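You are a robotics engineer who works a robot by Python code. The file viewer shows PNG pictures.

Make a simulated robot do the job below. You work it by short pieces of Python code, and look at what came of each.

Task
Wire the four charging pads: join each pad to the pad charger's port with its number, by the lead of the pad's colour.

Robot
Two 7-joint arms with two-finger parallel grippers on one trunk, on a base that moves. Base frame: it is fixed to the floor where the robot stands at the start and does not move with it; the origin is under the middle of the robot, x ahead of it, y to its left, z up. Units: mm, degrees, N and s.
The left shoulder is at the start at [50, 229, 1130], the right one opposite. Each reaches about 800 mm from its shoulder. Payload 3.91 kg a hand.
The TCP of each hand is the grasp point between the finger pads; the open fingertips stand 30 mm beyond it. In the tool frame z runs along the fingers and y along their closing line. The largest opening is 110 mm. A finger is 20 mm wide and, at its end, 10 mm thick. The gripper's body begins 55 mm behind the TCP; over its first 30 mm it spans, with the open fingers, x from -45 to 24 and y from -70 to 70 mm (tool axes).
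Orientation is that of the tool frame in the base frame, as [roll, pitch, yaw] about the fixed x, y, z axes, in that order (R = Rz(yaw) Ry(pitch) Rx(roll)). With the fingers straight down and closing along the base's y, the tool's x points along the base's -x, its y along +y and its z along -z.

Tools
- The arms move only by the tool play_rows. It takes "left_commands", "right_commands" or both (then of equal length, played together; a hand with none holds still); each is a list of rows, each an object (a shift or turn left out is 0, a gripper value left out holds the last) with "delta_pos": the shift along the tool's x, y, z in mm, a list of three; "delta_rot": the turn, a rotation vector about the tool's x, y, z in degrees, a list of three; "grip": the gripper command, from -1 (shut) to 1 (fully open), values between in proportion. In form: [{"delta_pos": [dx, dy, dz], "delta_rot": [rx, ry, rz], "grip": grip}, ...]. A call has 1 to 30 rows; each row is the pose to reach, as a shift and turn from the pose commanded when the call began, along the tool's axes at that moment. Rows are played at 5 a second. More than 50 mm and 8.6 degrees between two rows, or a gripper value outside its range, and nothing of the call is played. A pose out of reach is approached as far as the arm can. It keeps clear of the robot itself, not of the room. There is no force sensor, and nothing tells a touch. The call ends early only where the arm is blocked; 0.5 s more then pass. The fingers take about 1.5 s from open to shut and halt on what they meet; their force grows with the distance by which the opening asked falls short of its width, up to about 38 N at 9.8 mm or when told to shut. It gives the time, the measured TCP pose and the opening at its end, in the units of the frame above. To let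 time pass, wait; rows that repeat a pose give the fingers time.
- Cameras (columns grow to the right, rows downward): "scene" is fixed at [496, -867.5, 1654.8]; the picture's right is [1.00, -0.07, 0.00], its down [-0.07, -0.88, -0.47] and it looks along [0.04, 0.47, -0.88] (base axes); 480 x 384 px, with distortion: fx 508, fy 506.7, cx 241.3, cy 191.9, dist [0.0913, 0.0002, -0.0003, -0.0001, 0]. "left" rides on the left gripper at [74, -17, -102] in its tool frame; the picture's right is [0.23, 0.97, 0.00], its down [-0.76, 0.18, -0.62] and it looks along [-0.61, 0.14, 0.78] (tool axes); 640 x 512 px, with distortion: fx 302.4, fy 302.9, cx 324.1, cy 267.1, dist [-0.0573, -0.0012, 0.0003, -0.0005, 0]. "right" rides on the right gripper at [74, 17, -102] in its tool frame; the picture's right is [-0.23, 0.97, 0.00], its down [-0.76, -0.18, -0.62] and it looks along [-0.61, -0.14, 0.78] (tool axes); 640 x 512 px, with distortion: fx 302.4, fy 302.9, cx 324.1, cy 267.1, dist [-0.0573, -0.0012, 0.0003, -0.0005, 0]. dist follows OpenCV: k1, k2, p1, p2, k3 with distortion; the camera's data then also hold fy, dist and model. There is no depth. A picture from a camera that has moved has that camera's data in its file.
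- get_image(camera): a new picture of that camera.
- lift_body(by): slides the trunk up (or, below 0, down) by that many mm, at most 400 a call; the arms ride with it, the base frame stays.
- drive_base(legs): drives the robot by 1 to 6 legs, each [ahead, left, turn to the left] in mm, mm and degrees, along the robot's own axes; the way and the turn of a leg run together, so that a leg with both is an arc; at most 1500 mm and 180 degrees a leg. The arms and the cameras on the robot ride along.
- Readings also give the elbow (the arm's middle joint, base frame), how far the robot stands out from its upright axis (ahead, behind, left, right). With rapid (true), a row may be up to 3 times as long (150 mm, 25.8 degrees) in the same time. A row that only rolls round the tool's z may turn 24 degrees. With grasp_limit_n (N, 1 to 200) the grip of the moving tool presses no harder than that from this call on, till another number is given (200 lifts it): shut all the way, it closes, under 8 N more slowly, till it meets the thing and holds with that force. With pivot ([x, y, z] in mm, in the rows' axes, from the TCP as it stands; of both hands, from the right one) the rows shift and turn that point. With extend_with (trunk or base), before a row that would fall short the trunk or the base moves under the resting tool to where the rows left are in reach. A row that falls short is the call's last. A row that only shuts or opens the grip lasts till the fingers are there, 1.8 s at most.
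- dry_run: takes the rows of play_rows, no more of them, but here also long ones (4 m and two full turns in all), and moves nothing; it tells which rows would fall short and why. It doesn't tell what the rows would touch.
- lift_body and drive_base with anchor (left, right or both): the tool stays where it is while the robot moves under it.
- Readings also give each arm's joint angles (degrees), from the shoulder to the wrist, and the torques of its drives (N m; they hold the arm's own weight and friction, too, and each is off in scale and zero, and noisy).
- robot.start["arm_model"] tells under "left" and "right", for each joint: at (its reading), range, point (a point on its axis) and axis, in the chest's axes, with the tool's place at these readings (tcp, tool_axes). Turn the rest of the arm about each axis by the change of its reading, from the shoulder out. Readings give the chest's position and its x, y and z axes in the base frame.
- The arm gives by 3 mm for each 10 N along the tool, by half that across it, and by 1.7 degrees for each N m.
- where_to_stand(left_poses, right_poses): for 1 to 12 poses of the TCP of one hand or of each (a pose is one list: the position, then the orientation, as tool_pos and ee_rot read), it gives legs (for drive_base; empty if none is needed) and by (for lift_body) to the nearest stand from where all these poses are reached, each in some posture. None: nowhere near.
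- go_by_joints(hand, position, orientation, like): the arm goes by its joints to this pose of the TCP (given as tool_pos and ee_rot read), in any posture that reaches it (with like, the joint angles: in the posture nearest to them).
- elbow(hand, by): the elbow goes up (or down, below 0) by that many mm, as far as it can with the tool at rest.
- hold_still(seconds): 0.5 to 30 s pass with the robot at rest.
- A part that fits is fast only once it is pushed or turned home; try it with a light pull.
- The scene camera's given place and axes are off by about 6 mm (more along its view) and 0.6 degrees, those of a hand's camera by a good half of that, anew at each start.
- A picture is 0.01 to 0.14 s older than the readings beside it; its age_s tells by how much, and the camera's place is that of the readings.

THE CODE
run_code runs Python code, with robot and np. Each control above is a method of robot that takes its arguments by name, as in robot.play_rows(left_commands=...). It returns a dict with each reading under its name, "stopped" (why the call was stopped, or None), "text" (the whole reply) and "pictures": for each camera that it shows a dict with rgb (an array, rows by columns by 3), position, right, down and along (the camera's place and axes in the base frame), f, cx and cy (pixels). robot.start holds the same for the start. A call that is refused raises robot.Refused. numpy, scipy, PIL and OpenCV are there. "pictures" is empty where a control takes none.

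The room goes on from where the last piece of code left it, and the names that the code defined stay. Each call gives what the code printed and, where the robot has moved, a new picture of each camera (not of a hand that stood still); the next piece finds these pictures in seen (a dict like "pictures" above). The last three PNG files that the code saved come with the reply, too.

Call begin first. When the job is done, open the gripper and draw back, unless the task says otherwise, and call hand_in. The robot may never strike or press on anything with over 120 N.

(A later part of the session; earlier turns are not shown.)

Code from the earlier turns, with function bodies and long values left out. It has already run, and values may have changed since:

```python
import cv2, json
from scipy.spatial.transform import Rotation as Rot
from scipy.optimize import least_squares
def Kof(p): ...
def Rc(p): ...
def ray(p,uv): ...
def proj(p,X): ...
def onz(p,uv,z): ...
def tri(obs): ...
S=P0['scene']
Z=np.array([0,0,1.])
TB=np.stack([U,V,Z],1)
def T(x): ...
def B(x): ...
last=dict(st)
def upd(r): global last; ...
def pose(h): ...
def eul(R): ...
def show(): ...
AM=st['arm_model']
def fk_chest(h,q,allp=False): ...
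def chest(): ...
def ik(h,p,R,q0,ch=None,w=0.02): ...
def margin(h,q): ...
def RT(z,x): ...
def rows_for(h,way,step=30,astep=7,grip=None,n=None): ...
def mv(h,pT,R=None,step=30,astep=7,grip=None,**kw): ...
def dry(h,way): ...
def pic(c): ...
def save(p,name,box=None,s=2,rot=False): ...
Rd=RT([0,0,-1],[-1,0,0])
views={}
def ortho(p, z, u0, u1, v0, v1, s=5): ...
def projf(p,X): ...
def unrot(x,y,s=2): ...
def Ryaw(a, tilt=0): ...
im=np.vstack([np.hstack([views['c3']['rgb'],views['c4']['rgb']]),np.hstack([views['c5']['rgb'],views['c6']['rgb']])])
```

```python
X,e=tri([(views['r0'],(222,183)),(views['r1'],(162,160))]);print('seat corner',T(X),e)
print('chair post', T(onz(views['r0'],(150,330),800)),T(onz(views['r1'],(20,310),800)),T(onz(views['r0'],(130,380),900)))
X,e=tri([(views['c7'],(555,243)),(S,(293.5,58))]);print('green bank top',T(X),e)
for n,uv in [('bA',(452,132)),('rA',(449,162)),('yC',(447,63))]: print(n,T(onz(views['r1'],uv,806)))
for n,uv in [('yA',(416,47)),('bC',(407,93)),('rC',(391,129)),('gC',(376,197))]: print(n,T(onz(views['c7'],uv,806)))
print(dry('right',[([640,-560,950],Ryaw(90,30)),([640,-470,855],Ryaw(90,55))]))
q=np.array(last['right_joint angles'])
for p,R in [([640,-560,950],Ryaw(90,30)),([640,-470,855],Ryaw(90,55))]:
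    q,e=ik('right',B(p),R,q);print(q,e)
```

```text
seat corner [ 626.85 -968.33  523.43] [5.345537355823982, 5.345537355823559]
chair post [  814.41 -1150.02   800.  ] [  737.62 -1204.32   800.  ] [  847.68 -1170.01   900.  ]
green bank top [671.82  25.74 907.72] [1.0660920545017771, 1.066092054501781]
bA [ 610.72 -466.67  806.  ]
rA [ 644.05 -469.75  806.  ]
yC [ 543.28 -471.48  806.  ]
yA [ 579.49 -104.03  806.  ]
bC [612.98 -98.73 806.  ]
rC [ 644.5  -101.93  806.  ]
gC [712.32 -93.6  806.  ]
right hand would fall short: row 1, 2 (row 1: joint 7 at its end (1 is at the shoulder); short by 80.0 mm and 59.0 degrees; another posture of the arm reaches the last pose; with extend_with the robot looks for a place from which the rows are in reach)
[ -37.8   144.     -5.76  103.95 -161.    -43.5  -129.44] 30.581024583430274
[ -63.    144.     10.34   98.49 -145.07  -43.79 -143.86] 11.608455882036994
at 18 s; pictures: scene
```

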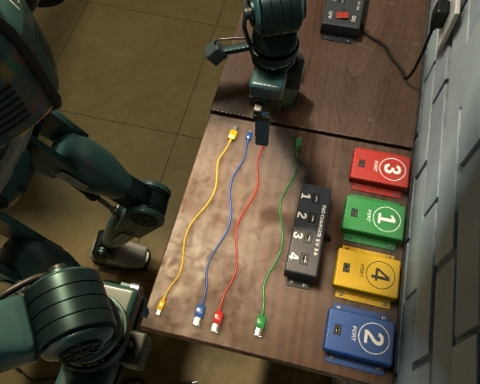

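```python
import time
rng=np.random.default_rng(0)
def iks(h,pT,R,n=8,ch=None):
    rg=np.array(AM[h]['range']);mid=rg.mean(1);sol=[]
    for i in range(n):
        q0=np.array([40,40,0,80,0,0,0])+rng.normal(size=7)*np.array([30,25,40,15,70,50,90])
        q,e=ik(h,B(pT),R,q0,ch,w=0.005)
        if e<1.5: sol.append((margin(h,q),q))
    sol.sort(key=lambda s:-s[0]);return sol
def Rg(yaw,tilt,top):
    R=Ryaw(yaw,tilt)
    return R@np.diag([-1,-1,1]) if top else R
def elb(h,q,ch=None):
    c,C=ch if ch is not None else chest();return T(C@fk_chest(h,q,True)[2][3]+c)
t0=time.time()
for name,p,yaw,tilt in [('look A',[640,-470,855],90,55),('ins port',[750,-286,880],0,40),('pick Rend',[640,-455,830],-90,45),('pick Lend',[640,-115,830],90,45)]:
    for h in('left','right'):
        for top in(0,1):
            s=iks(h,p,Rg(yaw,tilt,top),5)
            print(name,h,'top' if top else 'under',[(round(m),q.round().astype(int).tolist()) for m,q in s[:2]])
print(time.time()-t0)
```

```text
look A left under []
look A left top []
look A right under [(46, [39, 58, -53, 95, 118, -62, -77]), (39, [23, 47, -26, 95, -77, 76, 108])]
look A right top [(45, [28, 52, -36, 95, 109, -70, 107]), (41, [25, 49, -30, 95, -75, 74, -72])]
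ins port left under [(32, [91, 9, -112, 89, -132, 67, -83]), (9, [30, -14, -31, 89, -17, -87, 30])]
ins port left top [(16, [71, 12, -87, 89, -148, 80, 80]), (14, [33, -9, -37, 89, -11, -89, -143])]
ins port right under [(27, [52, 12, -63, 93, 16, -88, 62]), (24, [40, 4, -48, 93, 3, -91, 48])]
ins port right top [(3, [24, -20, -21, 93, 156, 85, 19]), (3, [55, 13, -67, 93, -161, 87, 66])]
pick Rend left under [(27, [65, 4, -88, 75, 85, -42, -28]), (24, [52, 1, -69, 75, 70, -55, -32])]
pick Rend left top [(27, [68, 4, -93, 75, -91, 39, -27]), (26, [74, 3, -101, 75, -83, 33, -28])]
pick Rend right under [(3, [80, 18, -109, 89, -112, 112, -16])]
pick Rend right top [(3, [80, 18, -108, 89, 68, -112, -16]), (3, [80, 18, -108, 89, 68, -112, -16])]
pick Lend left under [(3, [80, 14, -109, 86, -110, 112, -15])]
pick Lend left top [(15, [91, 9, -124, 86, 83, -100, -12]), (3, [80, 14, -109, 86, -110, 112, 165])]
pick Lend right under [(27, [48, 4, -65, 79, 67, -59, -33]), (26, [46, 3, -62, 79, -115, 61, 146])]
pick Lend right top [(29, [53, 6, -71, 79, -108, 54, -31]), (25, [44, 2, -59, 79, 63, -63, 145])]
11.803008317947388
at 18 s; pictures: none, as the robot has not moved
```

```python
def gj(h,pT,R,like=None):
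    kw={} if like is None else {'like':[float(x) for x in like]}
    r=upd(robot.go_by_joints(hand=h,position=B(pT).tolist(),orientation=eul(R).tolist(),**kw));return r
def mv(h,pT,R=None,step=30,astep=7,grip=None,fine=0,**kw):
    p=B(pT)
    if R is None:R=pose(h)[1]
    for it in range(6):
        rows=rows_for(h,[(p,R)],step,astep,grip)
        r=upd(robot.play_rows(**{h+'_commands':rows[:30]},**kw))
        if len(rows)<=30 or r.get('stopped'):break
    for it in range(fine+1):
        pp,RR=pose(h)
        e=np.linalg.norm(pp-p);ea=np.degrees(Rot.from_matrix(RR.T@R).magnitude())
        if it==fine or (e<0.5 and ea<0.4) or e>8 or r.get('stopped'):break
        r=upd(robot.play_rows(**{h+'_commands':rows_for(h,[(p,R)],n=1)},**kw))
    if e>4 or ea>1.5: print('!! off',h,T(pp-p),round(ea,1),r['text'].split('time_s')[0][:300])
    return r
R=Ryaw(90,55)
q,e=ik('right',B([625,-520,1020]),R,np.array([23,47,-26,95,-77,76,108.]));print(q,e,elb('right',q))
gj('right',[625,-520,1020],R,q);show()
mv('right',[625,-480,920],R);show()
```

```text
[ 34.64  58.4  -17.47 103.01 -63.21  87.4  123.05] 0.003472662438768287 [ 363.73 -764.7  1009.72]
left T [ 661.17 -158.82  997.  ] z [ 0. -0. -1.] x [-1.  0. -0.] w 109.9 q [92.7, 32.2, -83.5, 98.1, -86.7, 97.2, -114.3] elb [ 519.13  107.71 1147.8 ]
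right T [ 625.51 -520.   1020.2 ] z [ 0.    0.82 -0.57] x [-0.   -0.57 -0.82] w 109.9 q [43.7, 66.8, -32.3, 102.9, -55.2, 79.8, 118.9] elb [ 355.9 -782.3 1044.9]
base [106.5, -322.8, -17.3] chest [ 199.65 -274.17 1132.1 ] t 23.2
left T [ 661.17 -158.82  997.  ] z [ 0. -0. -1.] x [-1.  0. -0.] w 109.9 q [92.7, 32.2, -83.5, 98.1, -86.7, 97.2, -114.3] elb [ 519.13  107.71 1147.8 ]
right T [ 625.41 -479.65  921.5 ] z [ 0.    0.82 -0.58] x [ 0.   -0.58 -0.82] w 109.9 q [34.7, 61.7, -38.3, 103.8, -63.1, 69.0, 112.8] elb [ 355.03 -766.64 1009.4 ]
base [106.5, -322.8, -17.3] chest [ 199.74 -274.14 1132.1 ] t 24.4
at 24 s; pictures: scene, right
```

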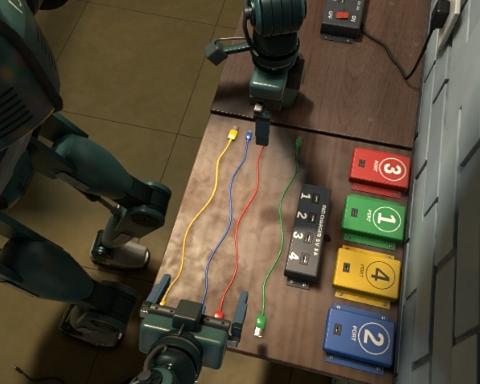

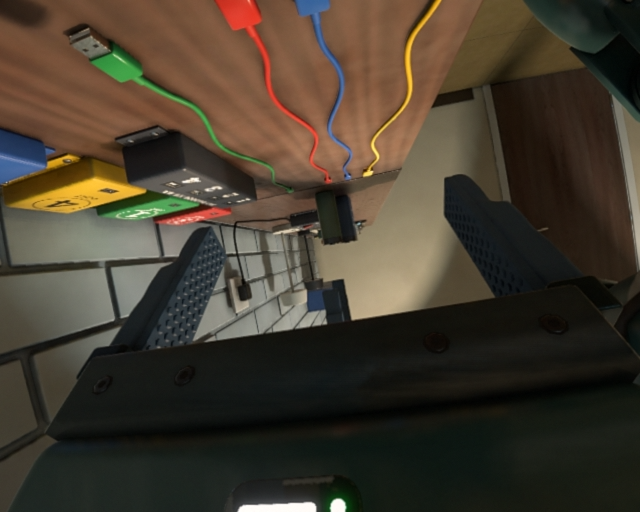

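```python
mv('right',[615,-455,850],R);views['r2']=pic('right')
save(views['r2'],'a.png',box=(60,0,460,220),s=4,rot=True)
mv('right',[660,-450,850],R);views['r3']=pic('right')
save(views['r3'],'b.png',box=(100,0,500,220),s=4,rot=True);show()
```

```text
left T [ 661.17 -158.82  997.  ] z [ 0. -0. -1.] x [-1.  0. -0.] w 109.9 q [92.7, 32.2, -83.5, 98.1, -86.7, 97.2, -114.3] elb [ 519.13  107.71 1147.8 ]
right T [ 661.55 -449.4   851.4 ] z [-0.    0.82 -0.57] x [ 0.   -0.57 -0.82] w 109.9 q [36.3, 49.9, -44.4, 91.0, -69.5, 67.6, 106.9] elb [ 387.9  -729.04  972.1 ]
base [106.5, -322.8, -17.3] chest [ 199.74 -274.14 1132.1 ] t 26.3
at 26 s; pictures: scene, right, a.png, b.png
```

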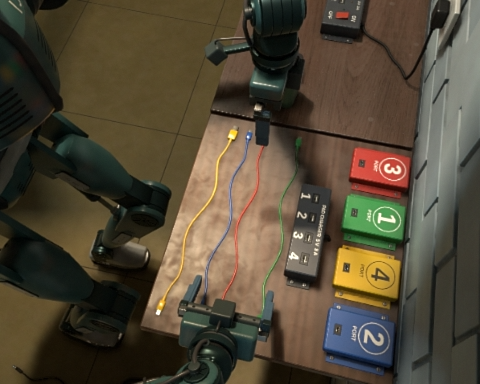

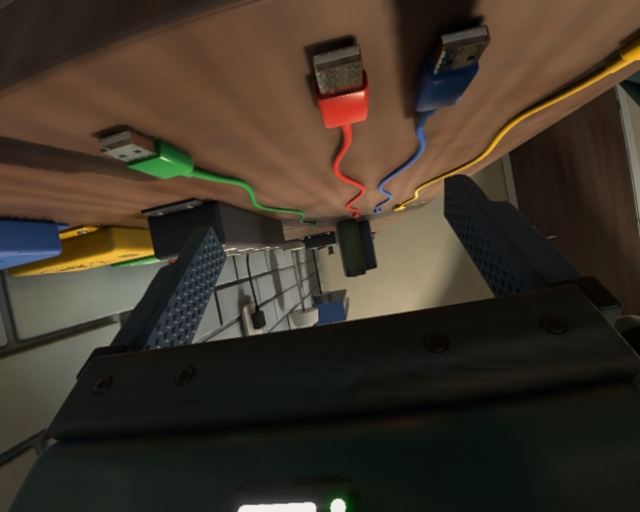

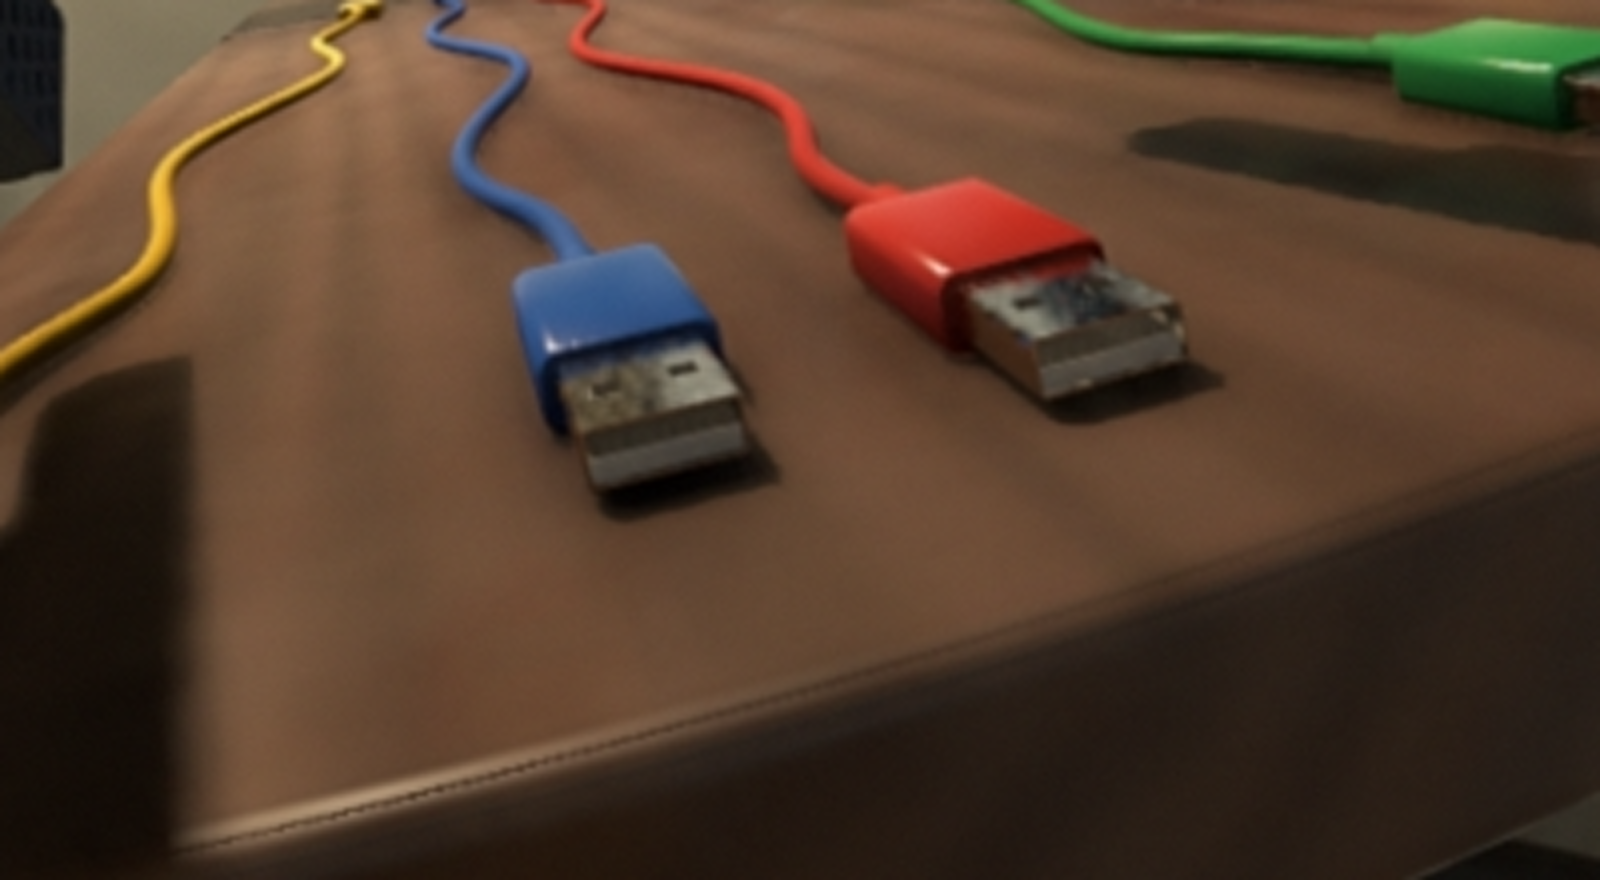

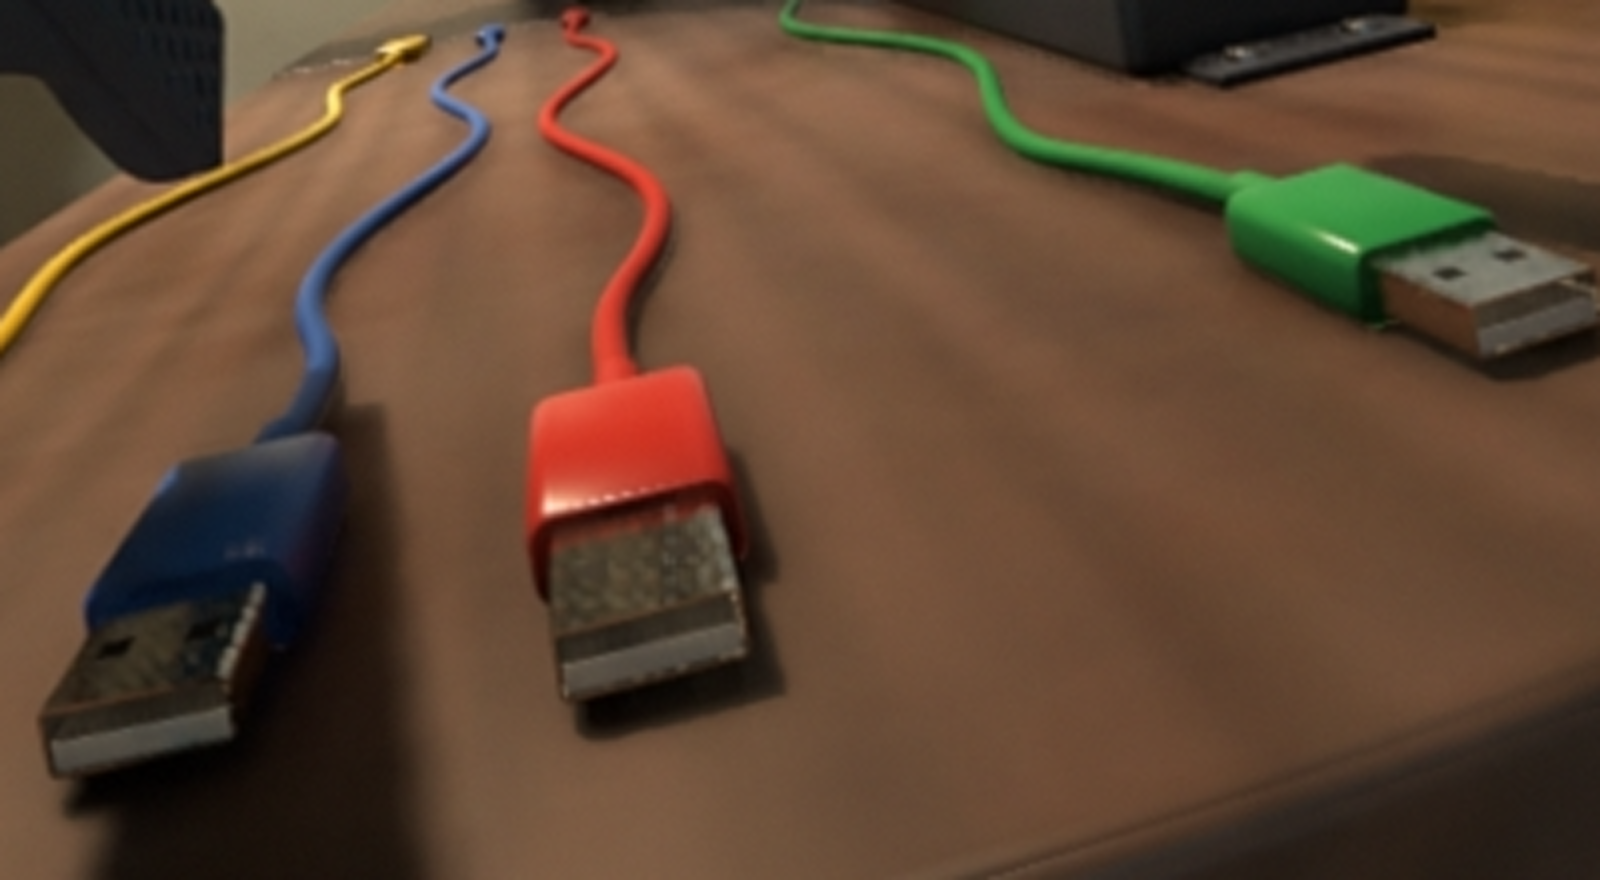

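```python
mv('left',[560,20,1100],Ryaw(0,0))
mv('right',[680,-430,930],Ryaw(90,40))
W=[([740,-340,900],Ryaw(80,15)),([770,-260,895],Ryaw(90,5)),([780,-370,890],Ryaw(50,10)),([790,-420,890],Ryaw(20,10)),([800,-320,890],Ryaw(10,10)),([800,-300,890],Ryaw(0,35))]
print(dry('right',W))
```

```text
right hand would fall short: row 4, 5, 6 (row 4: joint 5, 7 at its end (1 is at the shoulder); short by 5.0 mm and 4.0 degrees; another posture of the arm reaches the last pose; with extend_with the robot looks for a place from which the rows are in reach)
at 30 s; pictures: scene, right, left
```

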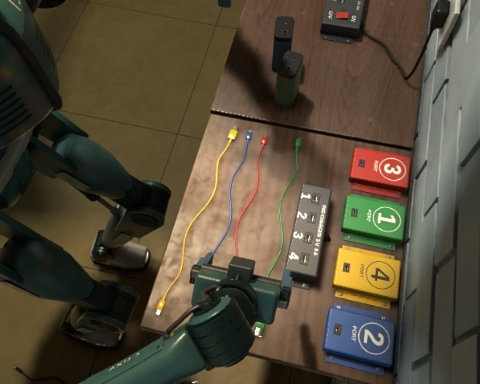

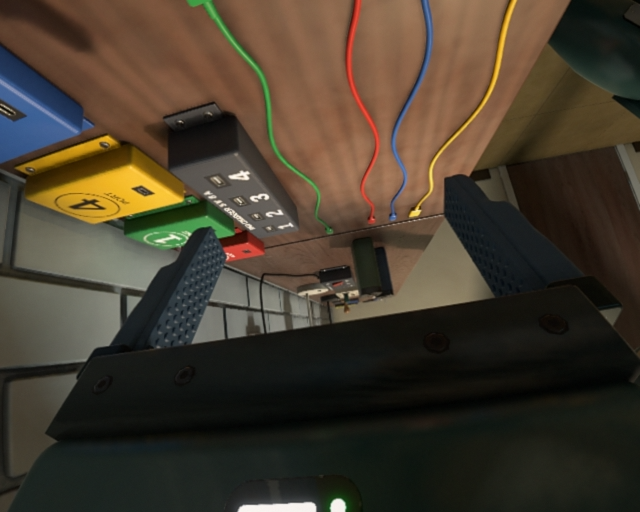

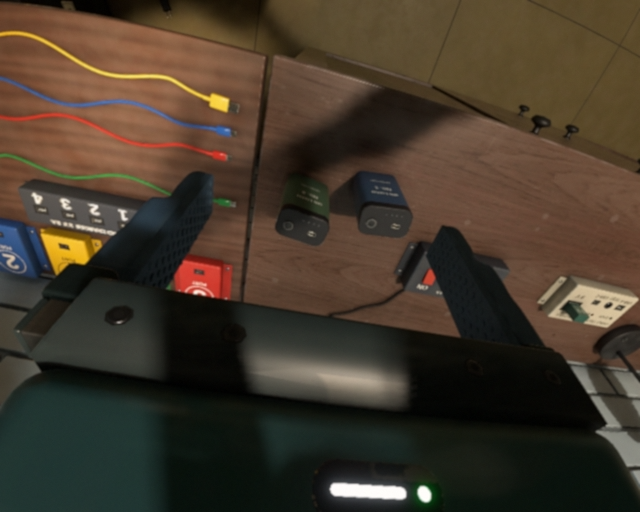

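```python
W=W[:3]+[([770,-380,940],Ryaw(60,0)),([770,-280,900],Ryaw(120,5)),([740,-200,900],Ryaw(140,0)),([760,-160,900],Ryaw(100,0))]
print(dry('right',W))
ims=[]
for i,(p,R) in enumerate(W):
    mv('right',p,R);robot.hold_still(seconds=0.5);views['r%d'%(4+i)]=pic('right');ims.append(views['r%d'%(4+i)]['rgb'])
mv('right',[690,-300,950],Ryaw(120,0));views['r11']=pic('right');ims.append(views['r11']['rgb'])
save(np.vstack([np.hstack(ims[:4]),np.hstack(ims[4:])]),'a.png',s=0.7);show()
```

```text
right hand would fall short: row 7 (row 7: joint 2 at its end (1 is at the shoulder); short by 5.0 mm and 3.0 degrees; no clear posture reaches the last pose from here; it does with the base 100.0 mm ahead and 0.0 to the left; it does with the tool turned by [-2.0, -15.0, 0.0] degrees about the base axes; with extend_with the robot looks for a place from which the rows are in reach)
!! off right [-3.48 -7.7   1.7 ] 8.9 
left T [ 557.68   18.6  1100.7 ] z [ 0.  0. -1.] x [-1.   -0.01 -0.  ] w 109.9 q [105.6, 67.0, -76.8, 117.4, -71.2, 111.1, -125.4] elb [ 378.92  232.88 1174.2 ]
right T [ 689.81 -300.7   950.  ] z [ 0.01  0.   -1.  ] x [ 0.5  -0.87  0.  ] w 109.9 q [89.3, 16.4, -88.1, 83.5, -91.2, 91.4, 127.3] elb [ 556.45 -569.19 1132.6 ]
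base [106.5, -322.8, -17.3] chest [ 200.36 -275.09 1135.4 ] t 44.8
at 45 s; pictures: scene, right, a.png
```

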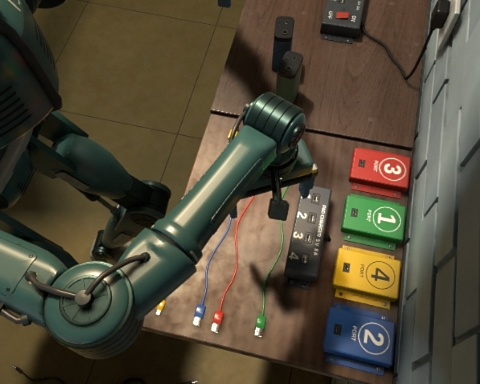

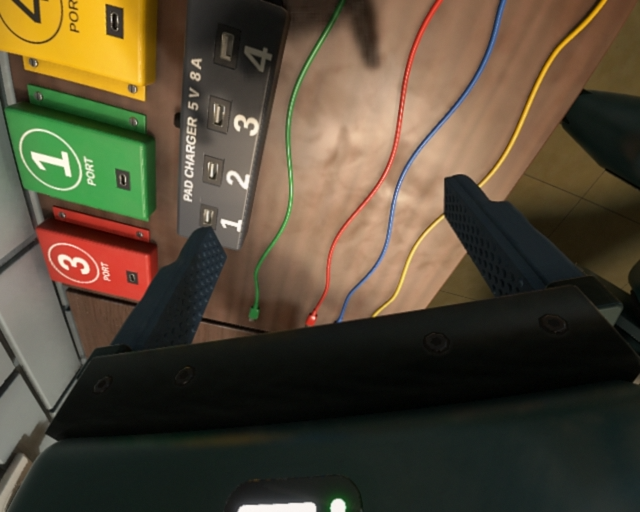

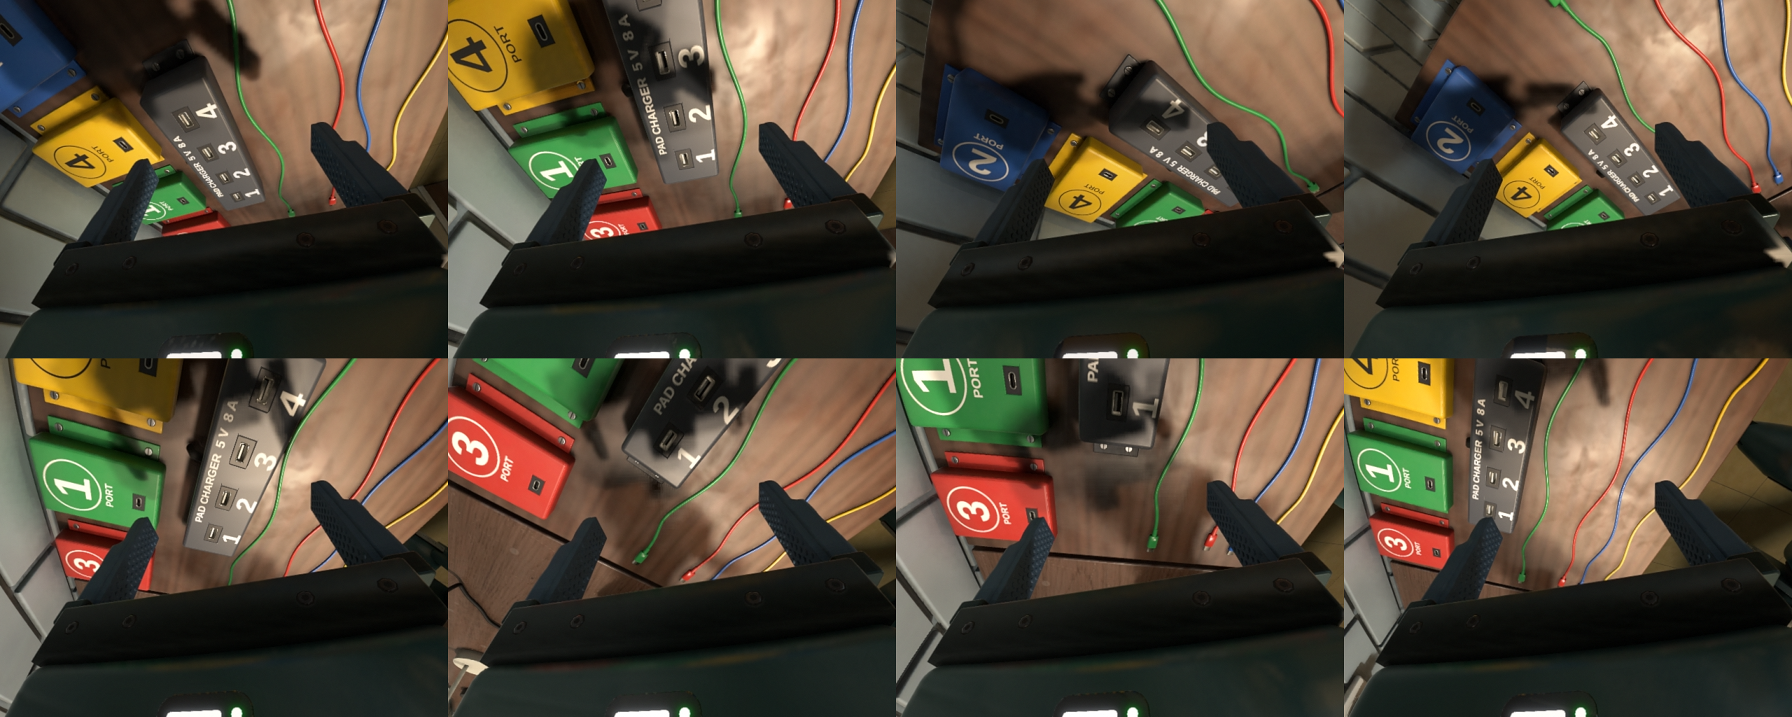

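```python
a=ortho(views['c2'],833,730,800,-385,-190,5);b=ortho(views['r8'],833,730,800,-385,-190,5)
save(np.vstack([a,b]),'a.png',s=1)
a=ortho(views['c1'],827,800,930,-500,-80,3);b=ortho(views['r11'],827,800,930,-500,-80,3)
save(np.vstack([a,b]),'b.png',s=1)
```

```text
at 45 s; pictures: a.png, b.png
```

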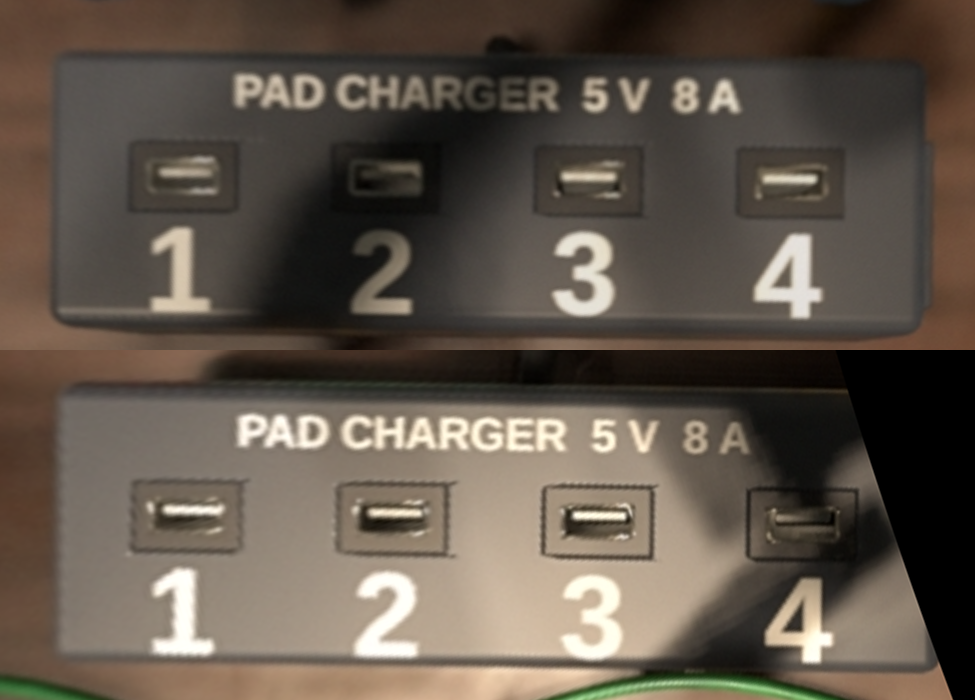

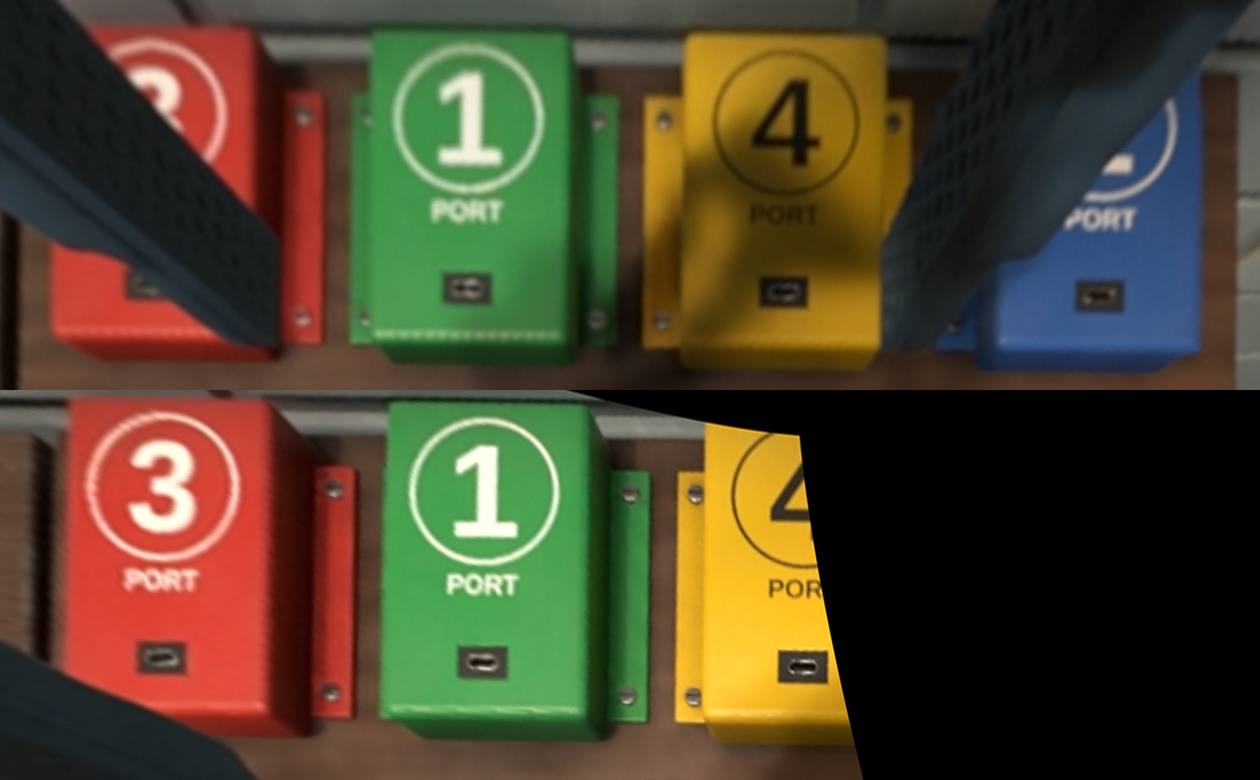

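```python
CAL={'left':np.zeros(6),'right':np.zeros(6)}
for k in views: views[k]['cam']='left' if k[0]=='c' else 'right'
def corr(p,c=None,d=None):
    c=CAL[p['cam']] if c is None else c
    if d is not None:c=c+d
    R0=Rc(p);R=R0@Rot.from_rotvec(np.radians(c[3:])).as_matrix()
    return {**p,'position':p['position']+R0@c[:3],'right':R[:,0],'down':R[:,1],'along':R[:,2]}
# features: name:(ref view,(u,v,z),(hu,hv))
F={}
for i,x in enumerate([178,383,585,788]): F['d%d'%(i+1)]=('c2' if i!=1 else 'r8',[745.5 if i!=1 else 747,-190-x/5-(1 if i==1 else 0),833],(9.5,9))
F['PAD']=('c2',[781.5,-245,833],(5.5,12));F['5V']=('c2',[781,-313,833],(5.5,9));F['8A']=('c2',[781,-331.5,833],(5.5,9));F['RGER']=('r8',[783,-292,833],(5.5,12))
F['gP']=('r11',[865,-240.7,827],(6,14));F['rP']=('r11',[866.5,-134,827],(6,14));F['yP']=('c1',[858.5,-341,827],(6,14));F['bP']=('c2',[857,-447,827],(6,14))
F['gD']=('r11',[896,-242,827],(18,14));F['rD']=('r11',[897.5,-134,827],(18,14));F['yD']=('c1',[889,-342,827],(18,14))
F['gS']=('r11',[839.3,-241,827],(8,11));F['rS']=('r11',[840.7,-133.7,827],(8,11));F['yS']=('c1',[832.7,-341.3,827],(8,11));F['bS']=('c1',[831.3,-446.7,827],(8,11))
def gray(im): 
    g=np.log(im.astype(np.float32).sum(2)+30);return cv2.GaussianBlur(g,(0,0),1.5)-cv2.GaussianBlur(g,(0,0),9)
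def patch(p,X,h,m=0,s=4): return ortho(p,X[2],X[0]-h[0]-m,X[0]+h[0]+m,X[1]-h[1]-m,X[1]+h[1]+m,s)
def match(tpl,p,X,h,m,s=4):
    im=patch(p,X,h,m+4,s);g=gray(im)[16:-16,16:-16]
    c=cv2.matchTemplate(g,tpl,cv2.TM_CCOEFF_NORMED);_,mx,_,(x,y)=cv2.minMaxLoc(c)
    if x in(0,c.shape[1]-1) or y in(0,c.shape[0]-1):return None,0
    dx=(c[y,x-1]-c[y,x+1])/(2*(c[y,x-1]-2*mx+c[y,x+1]));dy=(c[y-1,x]-c[y+1,x])/(2*(c[y-1,x]-2*mx+c[y+1,x]))
    return np.array([X[0]-(y+dy-m*s)/s,X[1]-(x+dx-m*s)/s,X[2]]),mx
PT={k:np.array(v[1],float) for k,v in F.items()}
REF={k:projf(views[v[0]],B(v[1]))[0] for k,v in F.items()}
DV={k:np.zeros(6) for k in views}
use=[k for k in views if k not in('r0','r2','r3')]
def collect(m):
    obs=[]
    for k,(rv,_,h) in F.items():
        pr=corr(views[rv],d=DV[rv]);X0=T(onz(pr,REF[k],PT[k][2]))
        tpl=gray(patch(pr,X0,h,4))[16:-16,16:-16]
        for v in use:
            p=corr(views[v],d=DV[v]);uv=projf(p,B(PT[k]))[0]
            if not(12<uv[0]<628 and 12<uv[1]<330):continue
            X,sc=match(tpl,p,PT[k],h,m)
            if sc>0.75: obs.append((k,v,projf(p,B(X))[0]))
    return obs
def BA(obs):
    ks=list(F);vs=use
    def unpack(x): return {'left':x[:6],'right':x[6:12]},dict(zip(ks,x[12:12+3*len(ks)].reshape(-1,3))),dict(zip(vs,x[12+3*len(ks):].reshape(-1,6)))
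    by={v:[o for o in obs if o[1]==v] for v in vs}
    def f(x):
        C,P,D=unpack(x);r=[]
        for v in vs:
            if by[v]:
                p=corr(views[v],C[views[v]['cam']],D[v])
                r.append(((projf(p,np.array([P[o[0]] for o in by[v]])@TB.T)-np.array([o[2] for o in by[v]]))/0.25).ravel())
        r.append(x[:12]/np.array([3,3,3,.5,.5,.5]*2))
        r.append(np.concatenate([D[v]/np.array([.3,.3,.3,.08,.08,.08]) for v in vs]))
        r.append(np.concatenate([(P[k]-F[k][1])/20 for k in ks]))
        return np.concatenate(r)
    x0=np.r_[CAL['left'],CAL['right'],np.concatenate([PT[k] for k in ks]),np.concatenate([DV[v] for v in vs])]
    s=least_squares(f,x0,loss='soft_l1',max_nfev=15)
    C,P,D=unpack(s.x);CAL.update(C);PT.update(P);DV.update(D)
    print('n',len(obs),'rms px',0.25*np.sqrt(np.mean(s.fun[:2*len(obs)]**2)),np.median(np.abs(s.fun[:2*len(obs)]))*.25,CAL)
    return s
t0=time.time()
for m in(9,3):
    obs=collect(m);s=BA(obs)
for k in PT:print(k,PT[k],sum(o[0]==k for o in obs))
for v in use:print(v,DV[v],sum(o[1]==v for o in obs))
print(time.time()-t0)
```

```text
n 167 rms px 0.9488239796002841 0.416968626595164 {'left': array([-0.26, -1.14,  1.43, -0.59, -0.49,  0.52]), 'right': array([ 0.74, -0.35,  3.98,  0.07, -0.29,  0.08])}
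n 162 rms px 0.21330177823952928 0.07130114504550988 {'left': array([-1.78, -0.08,  1.49, -0.22, -0.07,  0.05]), 'right': array([ 0.54, -0.69,  4.22, -0.12, -0.07, -0.14])}
d1 [ 747.12 -229.33  836.15] 13
d2 [ 746.8  -269.13  836.17] 11
d3 [ 746.89 -308.47  835.98] 10
d4 [ 746.82 -348.01  836.07] 11
PAD [ 781.94 -248.26  836.38] 14
5V [ 781.31 -314.35  836.22] 11
8A [ 781.31 -332.37  836.19] 11
RGER [ 781.54 -292.47  836.04] 6
gP [ 863.16 -237.2   825.1 ] 7
rP [ 864.46 -131.08  825.63] 6
yP [ 861.94 -343.27  825.14] 9
bP [ 859.14 -449.51  825.42] 6
gD [ 894.14 -238.4   824.99] 5
rD [ 894.99 -131.26  826.01] 3
yD [ 892.55 -344.46  825.37] 6
gS [ 837.54 -237.55  825.02] 11
rS [ 838.98 -130.61  825.16] 6
yS [ 836.16 -343.62  824.66] 10
bS [ 834.56 -449.81  824.91] 6
c1 [-0.28  0.33  0.25 -0.02 -0.07 -0.01] 15
c2 [ 0.07  0.04  0.11  0.01 -0.04  0.04] 15
c3 [-1.61 -0.16 -0.45  0.07 -0.11  0.05] 14
c4 [1.02 0.09 0.31 0.   0.04 0.04] 4
c5 [-0.18 -0.04 -0.56 -0.03  0.02 -0.01] 11
c6 [ 1.2  -0.07 -0.26 -0.04  0.09 -0.12] 11
c7 [-0.44 -0.02  0.33  0.01 -0.06 -0.06] 7
r1 [ 0.1  -0.18 -0.1   0.16  0.2  -0.07] 2
r4 [ 0.03  0.47  0.22 -0.04 -0.02 -0.03] 12
r5 [ 0.02  0.18 -1.88 -0.01 -0.04 -0.  ] 11
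r6 [-0.57  0.02 -0.16 -0.06 -0.03 -0.03] 11
r7 [ 0.25 -2.23  0.75 -0.    0.11  0.1 ] 14
r8 [ 0.84  0.08 -0.14 -0.    0.06 -0.05] 11
r9 [ 0.41 -0.17  0.03  0.03 -0.02  0.14] 5
r10 [-0.43 -0.16  0.29  0.12 -0.16  0.03] 4
r11 [-0.08  0.81  0.77 -0.09 -0.02 -0.03] 15
13.594893455505371
at 45 s; pictures: none, as the robot has not moved
```

```python
def BA2(obs,sp,sr):
    ks=list(F);vs=use
    def unpack(x): return {'left':x[:6],'right':x[6:12]},dict(zip(ks,x[12:12+3*len(ks)].reshape(-1,3))),dict(zip(vs,x[12+3*len(ks):].reshape(-1,6)))
    by={v:[o for o in obs if o[1]==v] for v in vs}
    def f(x):
        C,P,D=unpack(x);r=[]
        for v in vs:
            if by[v]:
                p=corr(views[v],C[views[v]['cam']],D[v])
                e=((projf(p,np.array([P[o[0]] for o in by[v]])@TB.T)-np.array([o[2] for o in by[v]]))/0.13).ravel()
                r.append(e/(1+e*e/4)**.25)
        r.append(x[:12]/np.array([2.5,2.5,2.5,.3,.3,.3]*2))
        r.append(np.concatenate([D[v]/np.array([sp]*3+[sr]*3) for v in vs]))
        r.append(np.concatenate([(P[k]-F[k][1])/20 for k in ks]))
        return np.concatenate(r)
    x0=np.r_[CAL['left'],CAL['right'],np.concatenate([PT[k] for k in ks]),np.concatenate([DV[v] for v in vs])]
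    s=least_squares(f,x0,max_nfev=25)
    C,P,D=unpack(s.x);CAL.update(C);PT.update(P);DV.update(D)
    print('n',len(obs),'med px',np.median(np.abs(s.fun[:2*len(obs)]))*.13,CAL)
obs=collect(3);BA2(obs,0.8,0.12)
for v in use:print(v,T(Rc(views[v])@DV[v][:3]),T(Rc(views[v])@DV[v][3:]),sum(o[1]==v for o in obs))
print({k:PT[k] for k in('d1','d4','gS','rS','yS','bS')})
TPL={}
for k,(rv,_,h) in F.items():
    pr=corr(views[rv],d=DV[rv]);TPL[k]=gray(patch(pr,T(onz(pr,REF[k],PT[k][2])),h,4))[16:-16,16:-16]
def pic(c):
    p=robot.get_image(camera=c)['pictures'][c];p['cam']=c;return p
def localize(p,verbose=False,thr=0.75):
    d=np.zeros(6)
    for m in(5,2):
        q=corr(p,d=d);ob=[]
        for k,(rv,_,h) in F.items():
            uv=projf(q,B(PT[k]))[0]
            if not(12<uv[0]<628 and 12<uv[1]<330):continue
            X,sc=match(TPL[k],q,PT[k],h,m)
            if sc>thr: ob.append((k,projf(q,B(X))[0]))
        if not ob: return corr(p),d,0
        XX=np.array([PT[k] for k,_ in ob])@TB.T;uu=np.array([u for _,u in ob])
        def f(x):
            e=((projf(corr(p,d=x),XX)-uu)/0.15).ravel();return np.r_[e/(1+e*e/4)**.25,x/np.array([.9]*3+[.12]*3)]
        s=least_squares(f,d);d=s.x
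    if verbose:print('loc',[k for k,_ in ob],T(Rc(p)@d[:3]),d[3:])
    return corr(p,d=d),d,len(ob)
def rel(h,dT=(0,0,0),rotT=(0,0,0),n=1,grip=None,**kw):
    R=pose(h)[1];rows=[]
    for i in range(1,n+1):
        row={'delta_pos':(R.T@B(dT)*i/n).tolist(),'delta_rot':(R.T@B(rotT)*i/n).tolist()}
        if grip is not None:row['grip']=grip
        rows.append(row)
    return upd(robot.play_rows(**{h+'_commands':rows},**kw))
mv('right',[750,-300,910],Ryaw(110,0))
cum=np.zeros(3);ref=None
for d in [(0,0,0),(0,0,0),(1,0,0),(1,0,0),(-1,0,0),(-1,0,0),(0,1,0),(0,1,0),(0,-2,0),(0,0,-1),(0,0,-5),(0,0,6),(0.5,0,0),(0.5,0,0)]:
    rel('right',d);cum+=d;p=pic('right');q,dd,n=localize(p)
    a=T(pose('right')[0]);b=T(q['position']);c=T(corr(p)['position'])
    if ref is None:ref=(a,b,c)
    print('cmd',cum,'read',a-ref[0],'camread',c-ref[2],'vision',b-ref[1],n)
```

```text
n 166 med px 0.03361107081549907 {'left': array([-1.86,  2.39,  1.2 , -0.  ,  0.05, -0.09]), 'right': array([-1.44,  0.78,  2.92,  0.05,  0.14, -0.11])}
c1 [ 0.97 -0.21  0.7 ] [-0.04  0.02 -0.03] 15
c2 [ 0.35  0.19 -0.38] [-0.02  0.01 -0.05] 15
c3 [-0.13 -0.92 -0.28] [ 0.02  0.04 -0.01] 14
c4 [-0.11  1.15 -0.55] [-0.01  0.06 -0.01] 4
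c5 [-0.51 -0.17  0.26] [-0.   -0.08 -0.  ] 11
c6 [-0.4   0.29 -0.37] [-0.01 -0.06  0.06] 13
c7 [-0.55 -0.14  0.57] [-0.03  0.    0.07] 7
r1 [-0.17  0.29 -0.06] [-0.    0.03  0.07] 2
r4 [0.33 0.71 0.44] [-0.04  0.04 -0.05] 12
r5 [-0.09 -0.54  1.15] [ 0.01 -0.06  0.  ] 13
r6 [ 1.09 -0.08 -0.02] [-0.01 -0.02 -0.01] 11
r7 [-0.59 -0.57 -1.65] [ 0.06  0.03 -0.  ] 14
r8 [-0.26 -0.45 -0.03] [-0.03 -0.01  0.09] 11
r9 [ 0.21 -0.18 -0.64] [-0.06  0.04 -0.09] 5
r10 [ 0.22 -0.17  0.82] [-0.01  0.04 -0.01] 4
r11 [-0.43  0.78  0.05] [ 0.09 -0.07  0.03] 15
{'d1': array([ 748.46, -228.23,  836.06]), 'd4': array([ 748.47, -348.06,  836.03]), 'gS': array([ 840.09, -236.05,  823.93]), 'rS': array([ 840.95, -128.09,  824.09]), 'yS': array([ 838.89, -343.43,  823.92]), 'bS': array([ 837.77, -450.97,  823.88])}
cmd [0. 0. 0.] read [0. 0. 0.] camread [0. 0. 0.] vision [0. 0. 0.] 13
cmd [0. 0. 0.] read [-0.13  0.07  0.  ] camread [-0.13  0.07 -0.1 ] vision [-0.2   0.11 -0.02] 13
cmd [1. 0. 0.] read [ 0.43 -0.7   0.5 ] camread [ 0.65 -0.42  0.1 ] vision [ 0.84  0.11 -0.04] 13
cmd [2. 0. 0.] read [0.71 1.06 1.8 ] camread [ 1.56 -0.65  0.4 ] vision [1.53 1.41 0.94] 13
cmd [1. 0. 0.] read [0.62 1.35 2.3 ] camread [-0.01 -0.31  0.6 ] vision [-0.04  1.61  0.41] 13
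cmd [0. 0. 0.] read [-1.1   0.17  1.4 ] camread [-0.77 -0.24  0.1 ] vision [-1.08  1.34  0.43] 13
cmd [0. 1. 0.] read [-0.77  1.75  0.6 ] camread [-0.61  1.91  1.1 ] vision [-1.25  2.3   0.43] 13
cmd [0. 2. 0.] read [-1.89  2.65  1.6 ] camread [-1.6   3.38  1.1 ] vision [-1.61  3.84  0.43] 13
cmd [0. 0. 0.] read [-1.22  1.19  1.5 ] camread [-0.18  1.53  0.9 ] vision [-1.04  1.74  0.35] 13
cmd [ 0.  0. -1.] read [-2.94  2.   -0.1 ] camread [-1.77  0.6   0.3 ] vision [-2.13  1.75 -0.54] 13
cmd [ 0.  0. -6.] read [ 0.05  1.17 -5.5 ] camread [-0.76  0.39 -5.1 ] vision [-1.03  1.83 -5.77] 13
cmd [0. 0. 0.] read [-0.91  2.86  1.2 ] camread [-1.24  2.23 -0.1 ] vision [-1.24  1.94  0.41] 13
cmd [0.5 0.  0. ] read [-0.66  2.41  0.6 ] camread [0.42 0.66 1.1 ] vision [-0.45  1.77  0.32] 13
cmd [1. 0. 0.] read [-0.66  2.41  0.6 ] camread [0.45 0.56 1.  ] vision [-0.45  1.75  0.27] 13
at 53 s; pictures: scene, right
```

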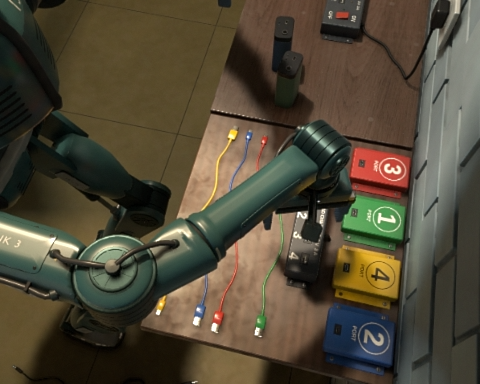

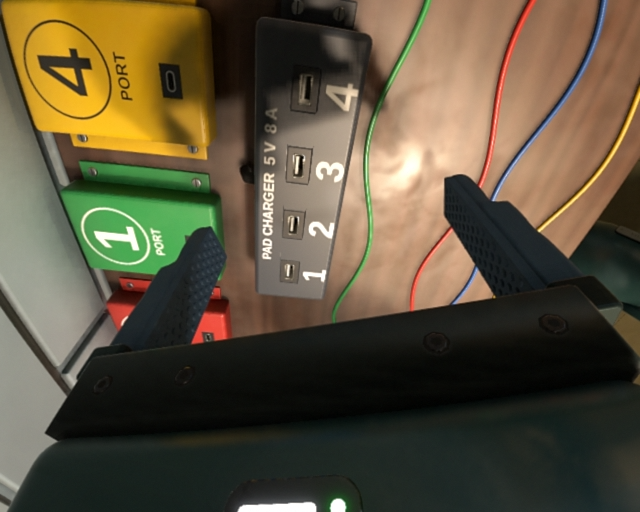

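```python
views['r12']=pic('right');DV['r12']=localize(views['r12'])[1];use.append('r12')
PORT={'1':[765.5,-228.3,836],'2':[765.5,-268.3,836],'3':[765.5,-308.3,836],'4':[765.5,-348.3,836],'g':PT['gS'].tolist(),'r':PT['rS'].tolist(),'y':PT['yS'].tolist(),'b':PT['bS'].tolist()}
def avgport(k,s=14):
    X=np.array(PORT[k]);fk={'1':'d1','2':'d2','3':'d3','4':'d4'}.get(k,k+'S');ims=[]
    for v in use:
        if any(o[0]==fk and o[1]==v for o in obs):
            p=corr(views[v],d=DV[v]);dd=T(p['position'])-X
            if np.linalg.norm(dd)<290:
                im=patch(p,X,(10,14),0,s).astype(float);ims.append(im/im.mean()*90)
    im=np.clip(np.median(ims,0),0,255).astype(np.uint8).copy()
    H,Wd=im.shape[:2]
    for a in range(-14,15,2): cv2.line(im,(Wd//2+a*s,0),(Wd//2+a*s,20 if a else H),(0,255,255),1)
    for a in range(-10,11,2): cv2.line(im,(0,H//2+a*s),(20 if a else Wd,H//2+a*s),(0,255,255),1)
    return im
save(np.vstack([np.hstack([avgport(k) for k in '1234']),np.hstack([avgport(k) for k in 'rgyb'])]),'a.png',s=1)
```

```text
at 53 s; pictures: a.png
```

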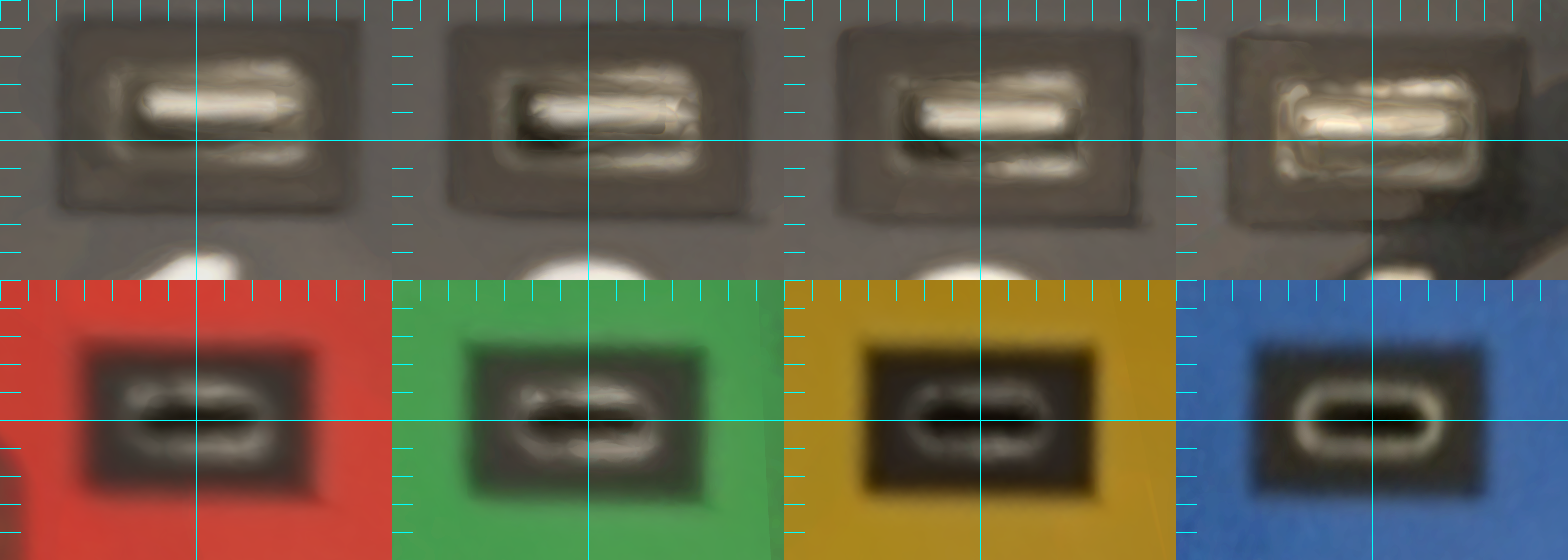

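```python
PORT={'1':[767.3,-229.2,836.05],'2':[766.9,-269.1,836.05],'3':[766.5,-308.95,836.05],'4':[766.1,-348.8,836.05],'r':[840.95,-128.25,824.05],'g':[839.9,-236.0,823.95],'y':[838.9,-343.45,823.95],'b':[837.8,-450.85,823.9]}
PORT={k:np.array(v) for k,v in PORT.items()};PYAW=-0.57
import pickle
mv('right',[680,-280,1010],Ryaw(110,0))
Rp=Rg(90,50,True)
q,e=ik('right',B([712,-112,830]),Rp,np.array([44,2,-59,79,63,-63,145.]));print(q,e,elb('right',q))
q1,e=ik('right',B([690,-180,1000]),Rp,q);print(q1,e,elb('right',q1))
qi,e=ik('right',B([819,-236,865]),Ryaw(0,40),np.array([52,12,-63,93,16,-88,62.]));print(qi,e,elb('right',qi))
qi,e=ik('right',B([819,-128,865]),Ryaw(0,40),qi);print(qi,e,elb('right',qi))
```

```text
[ 49.31  -4.31 -52.01  57.88  72.83 -60.62 126.56] 0.01134546968033721 [ 492.98 -463.37  943.83]
[ 57.99   8.16 -45.77  86.04  77.11 -77.56 148.58] 0.007457927672474977 [ 521.19 -532.03  983.35]
[ 58.36  -1.35 -63.28  65.67  16.12 -76.07  58.37] 0.0072232425488572855 [ 519.74 -477.06  980.55]
[ 74.13 -20.   -89.57  37.67  38.35 -63.07  70.53] 4.3631109823763605 [ 524.6  -377.36 1057.56]
at 54 s; pictures: scene, right
```

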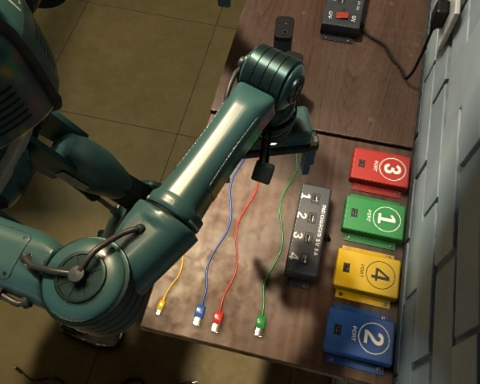

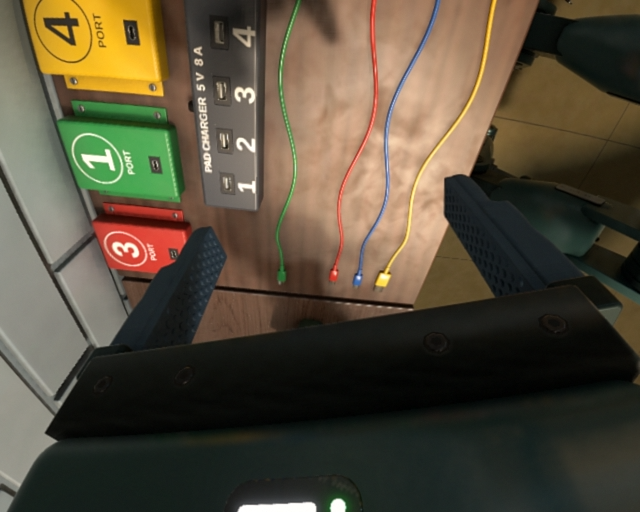

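```python
gj('right',[690,-180,1000],Rp,q1);show()
mv('right',[712,-135,890],Rp,grip=-0.4);show()
p1=pic('right')
save(ortho(corr(p1),804,680,745,-140,-60,12),'a.png',s=1)
```

```text
left T [ 557.56   18.66 1101.  ] z [ 0.01  0.   -1.  ] x [-1.   -0.01 -0.01] w 109.9 q [106.5, 67.0, -77.6, 117.3, -70.8, 111.0, -125.5] elb [ 379.05  230.82 1178.  ]
right T [ 689.74 -179.44 1000.2 ] z [ 0.    0.77 -0.64] x [0.   0.64 0.77] w 109.9 q [62.0, 11.5, -51.9, 86.0, 82.5, -72.5, 149.7] elb [ 529.84 -550.77  997.4 ]
base [106.5, -322.8, -17.3] chest [ 199.39 -274.35 1134.  ] t 58.8
left T [ 557.49   18.54 1100.9 ] z [ 0.  0. -1.] x [-1.   -0.01 -0.  ] w 109.9 q [106.5, 67.0, -77.6, 117.3, -70.8, 111.0, -125.5] elb [ 379.05  230.82 1178.  ]
right T [ 712.59 -135.37  891.1 ] z [-0.    0.76 -0.65] x [-0.    0.65  0.76] w 32.7 q [55.4, 2.8, -55.9, 68.6, 78.3, -63.4, 135.6] elb [ 512.33 -501.88  967.6 ]
base [106.5, -322.8, -17.3] chest [ 199.29 -274.38 1134.  ] t 60.4
at 60 s; pictures: scene, right, a.png
```

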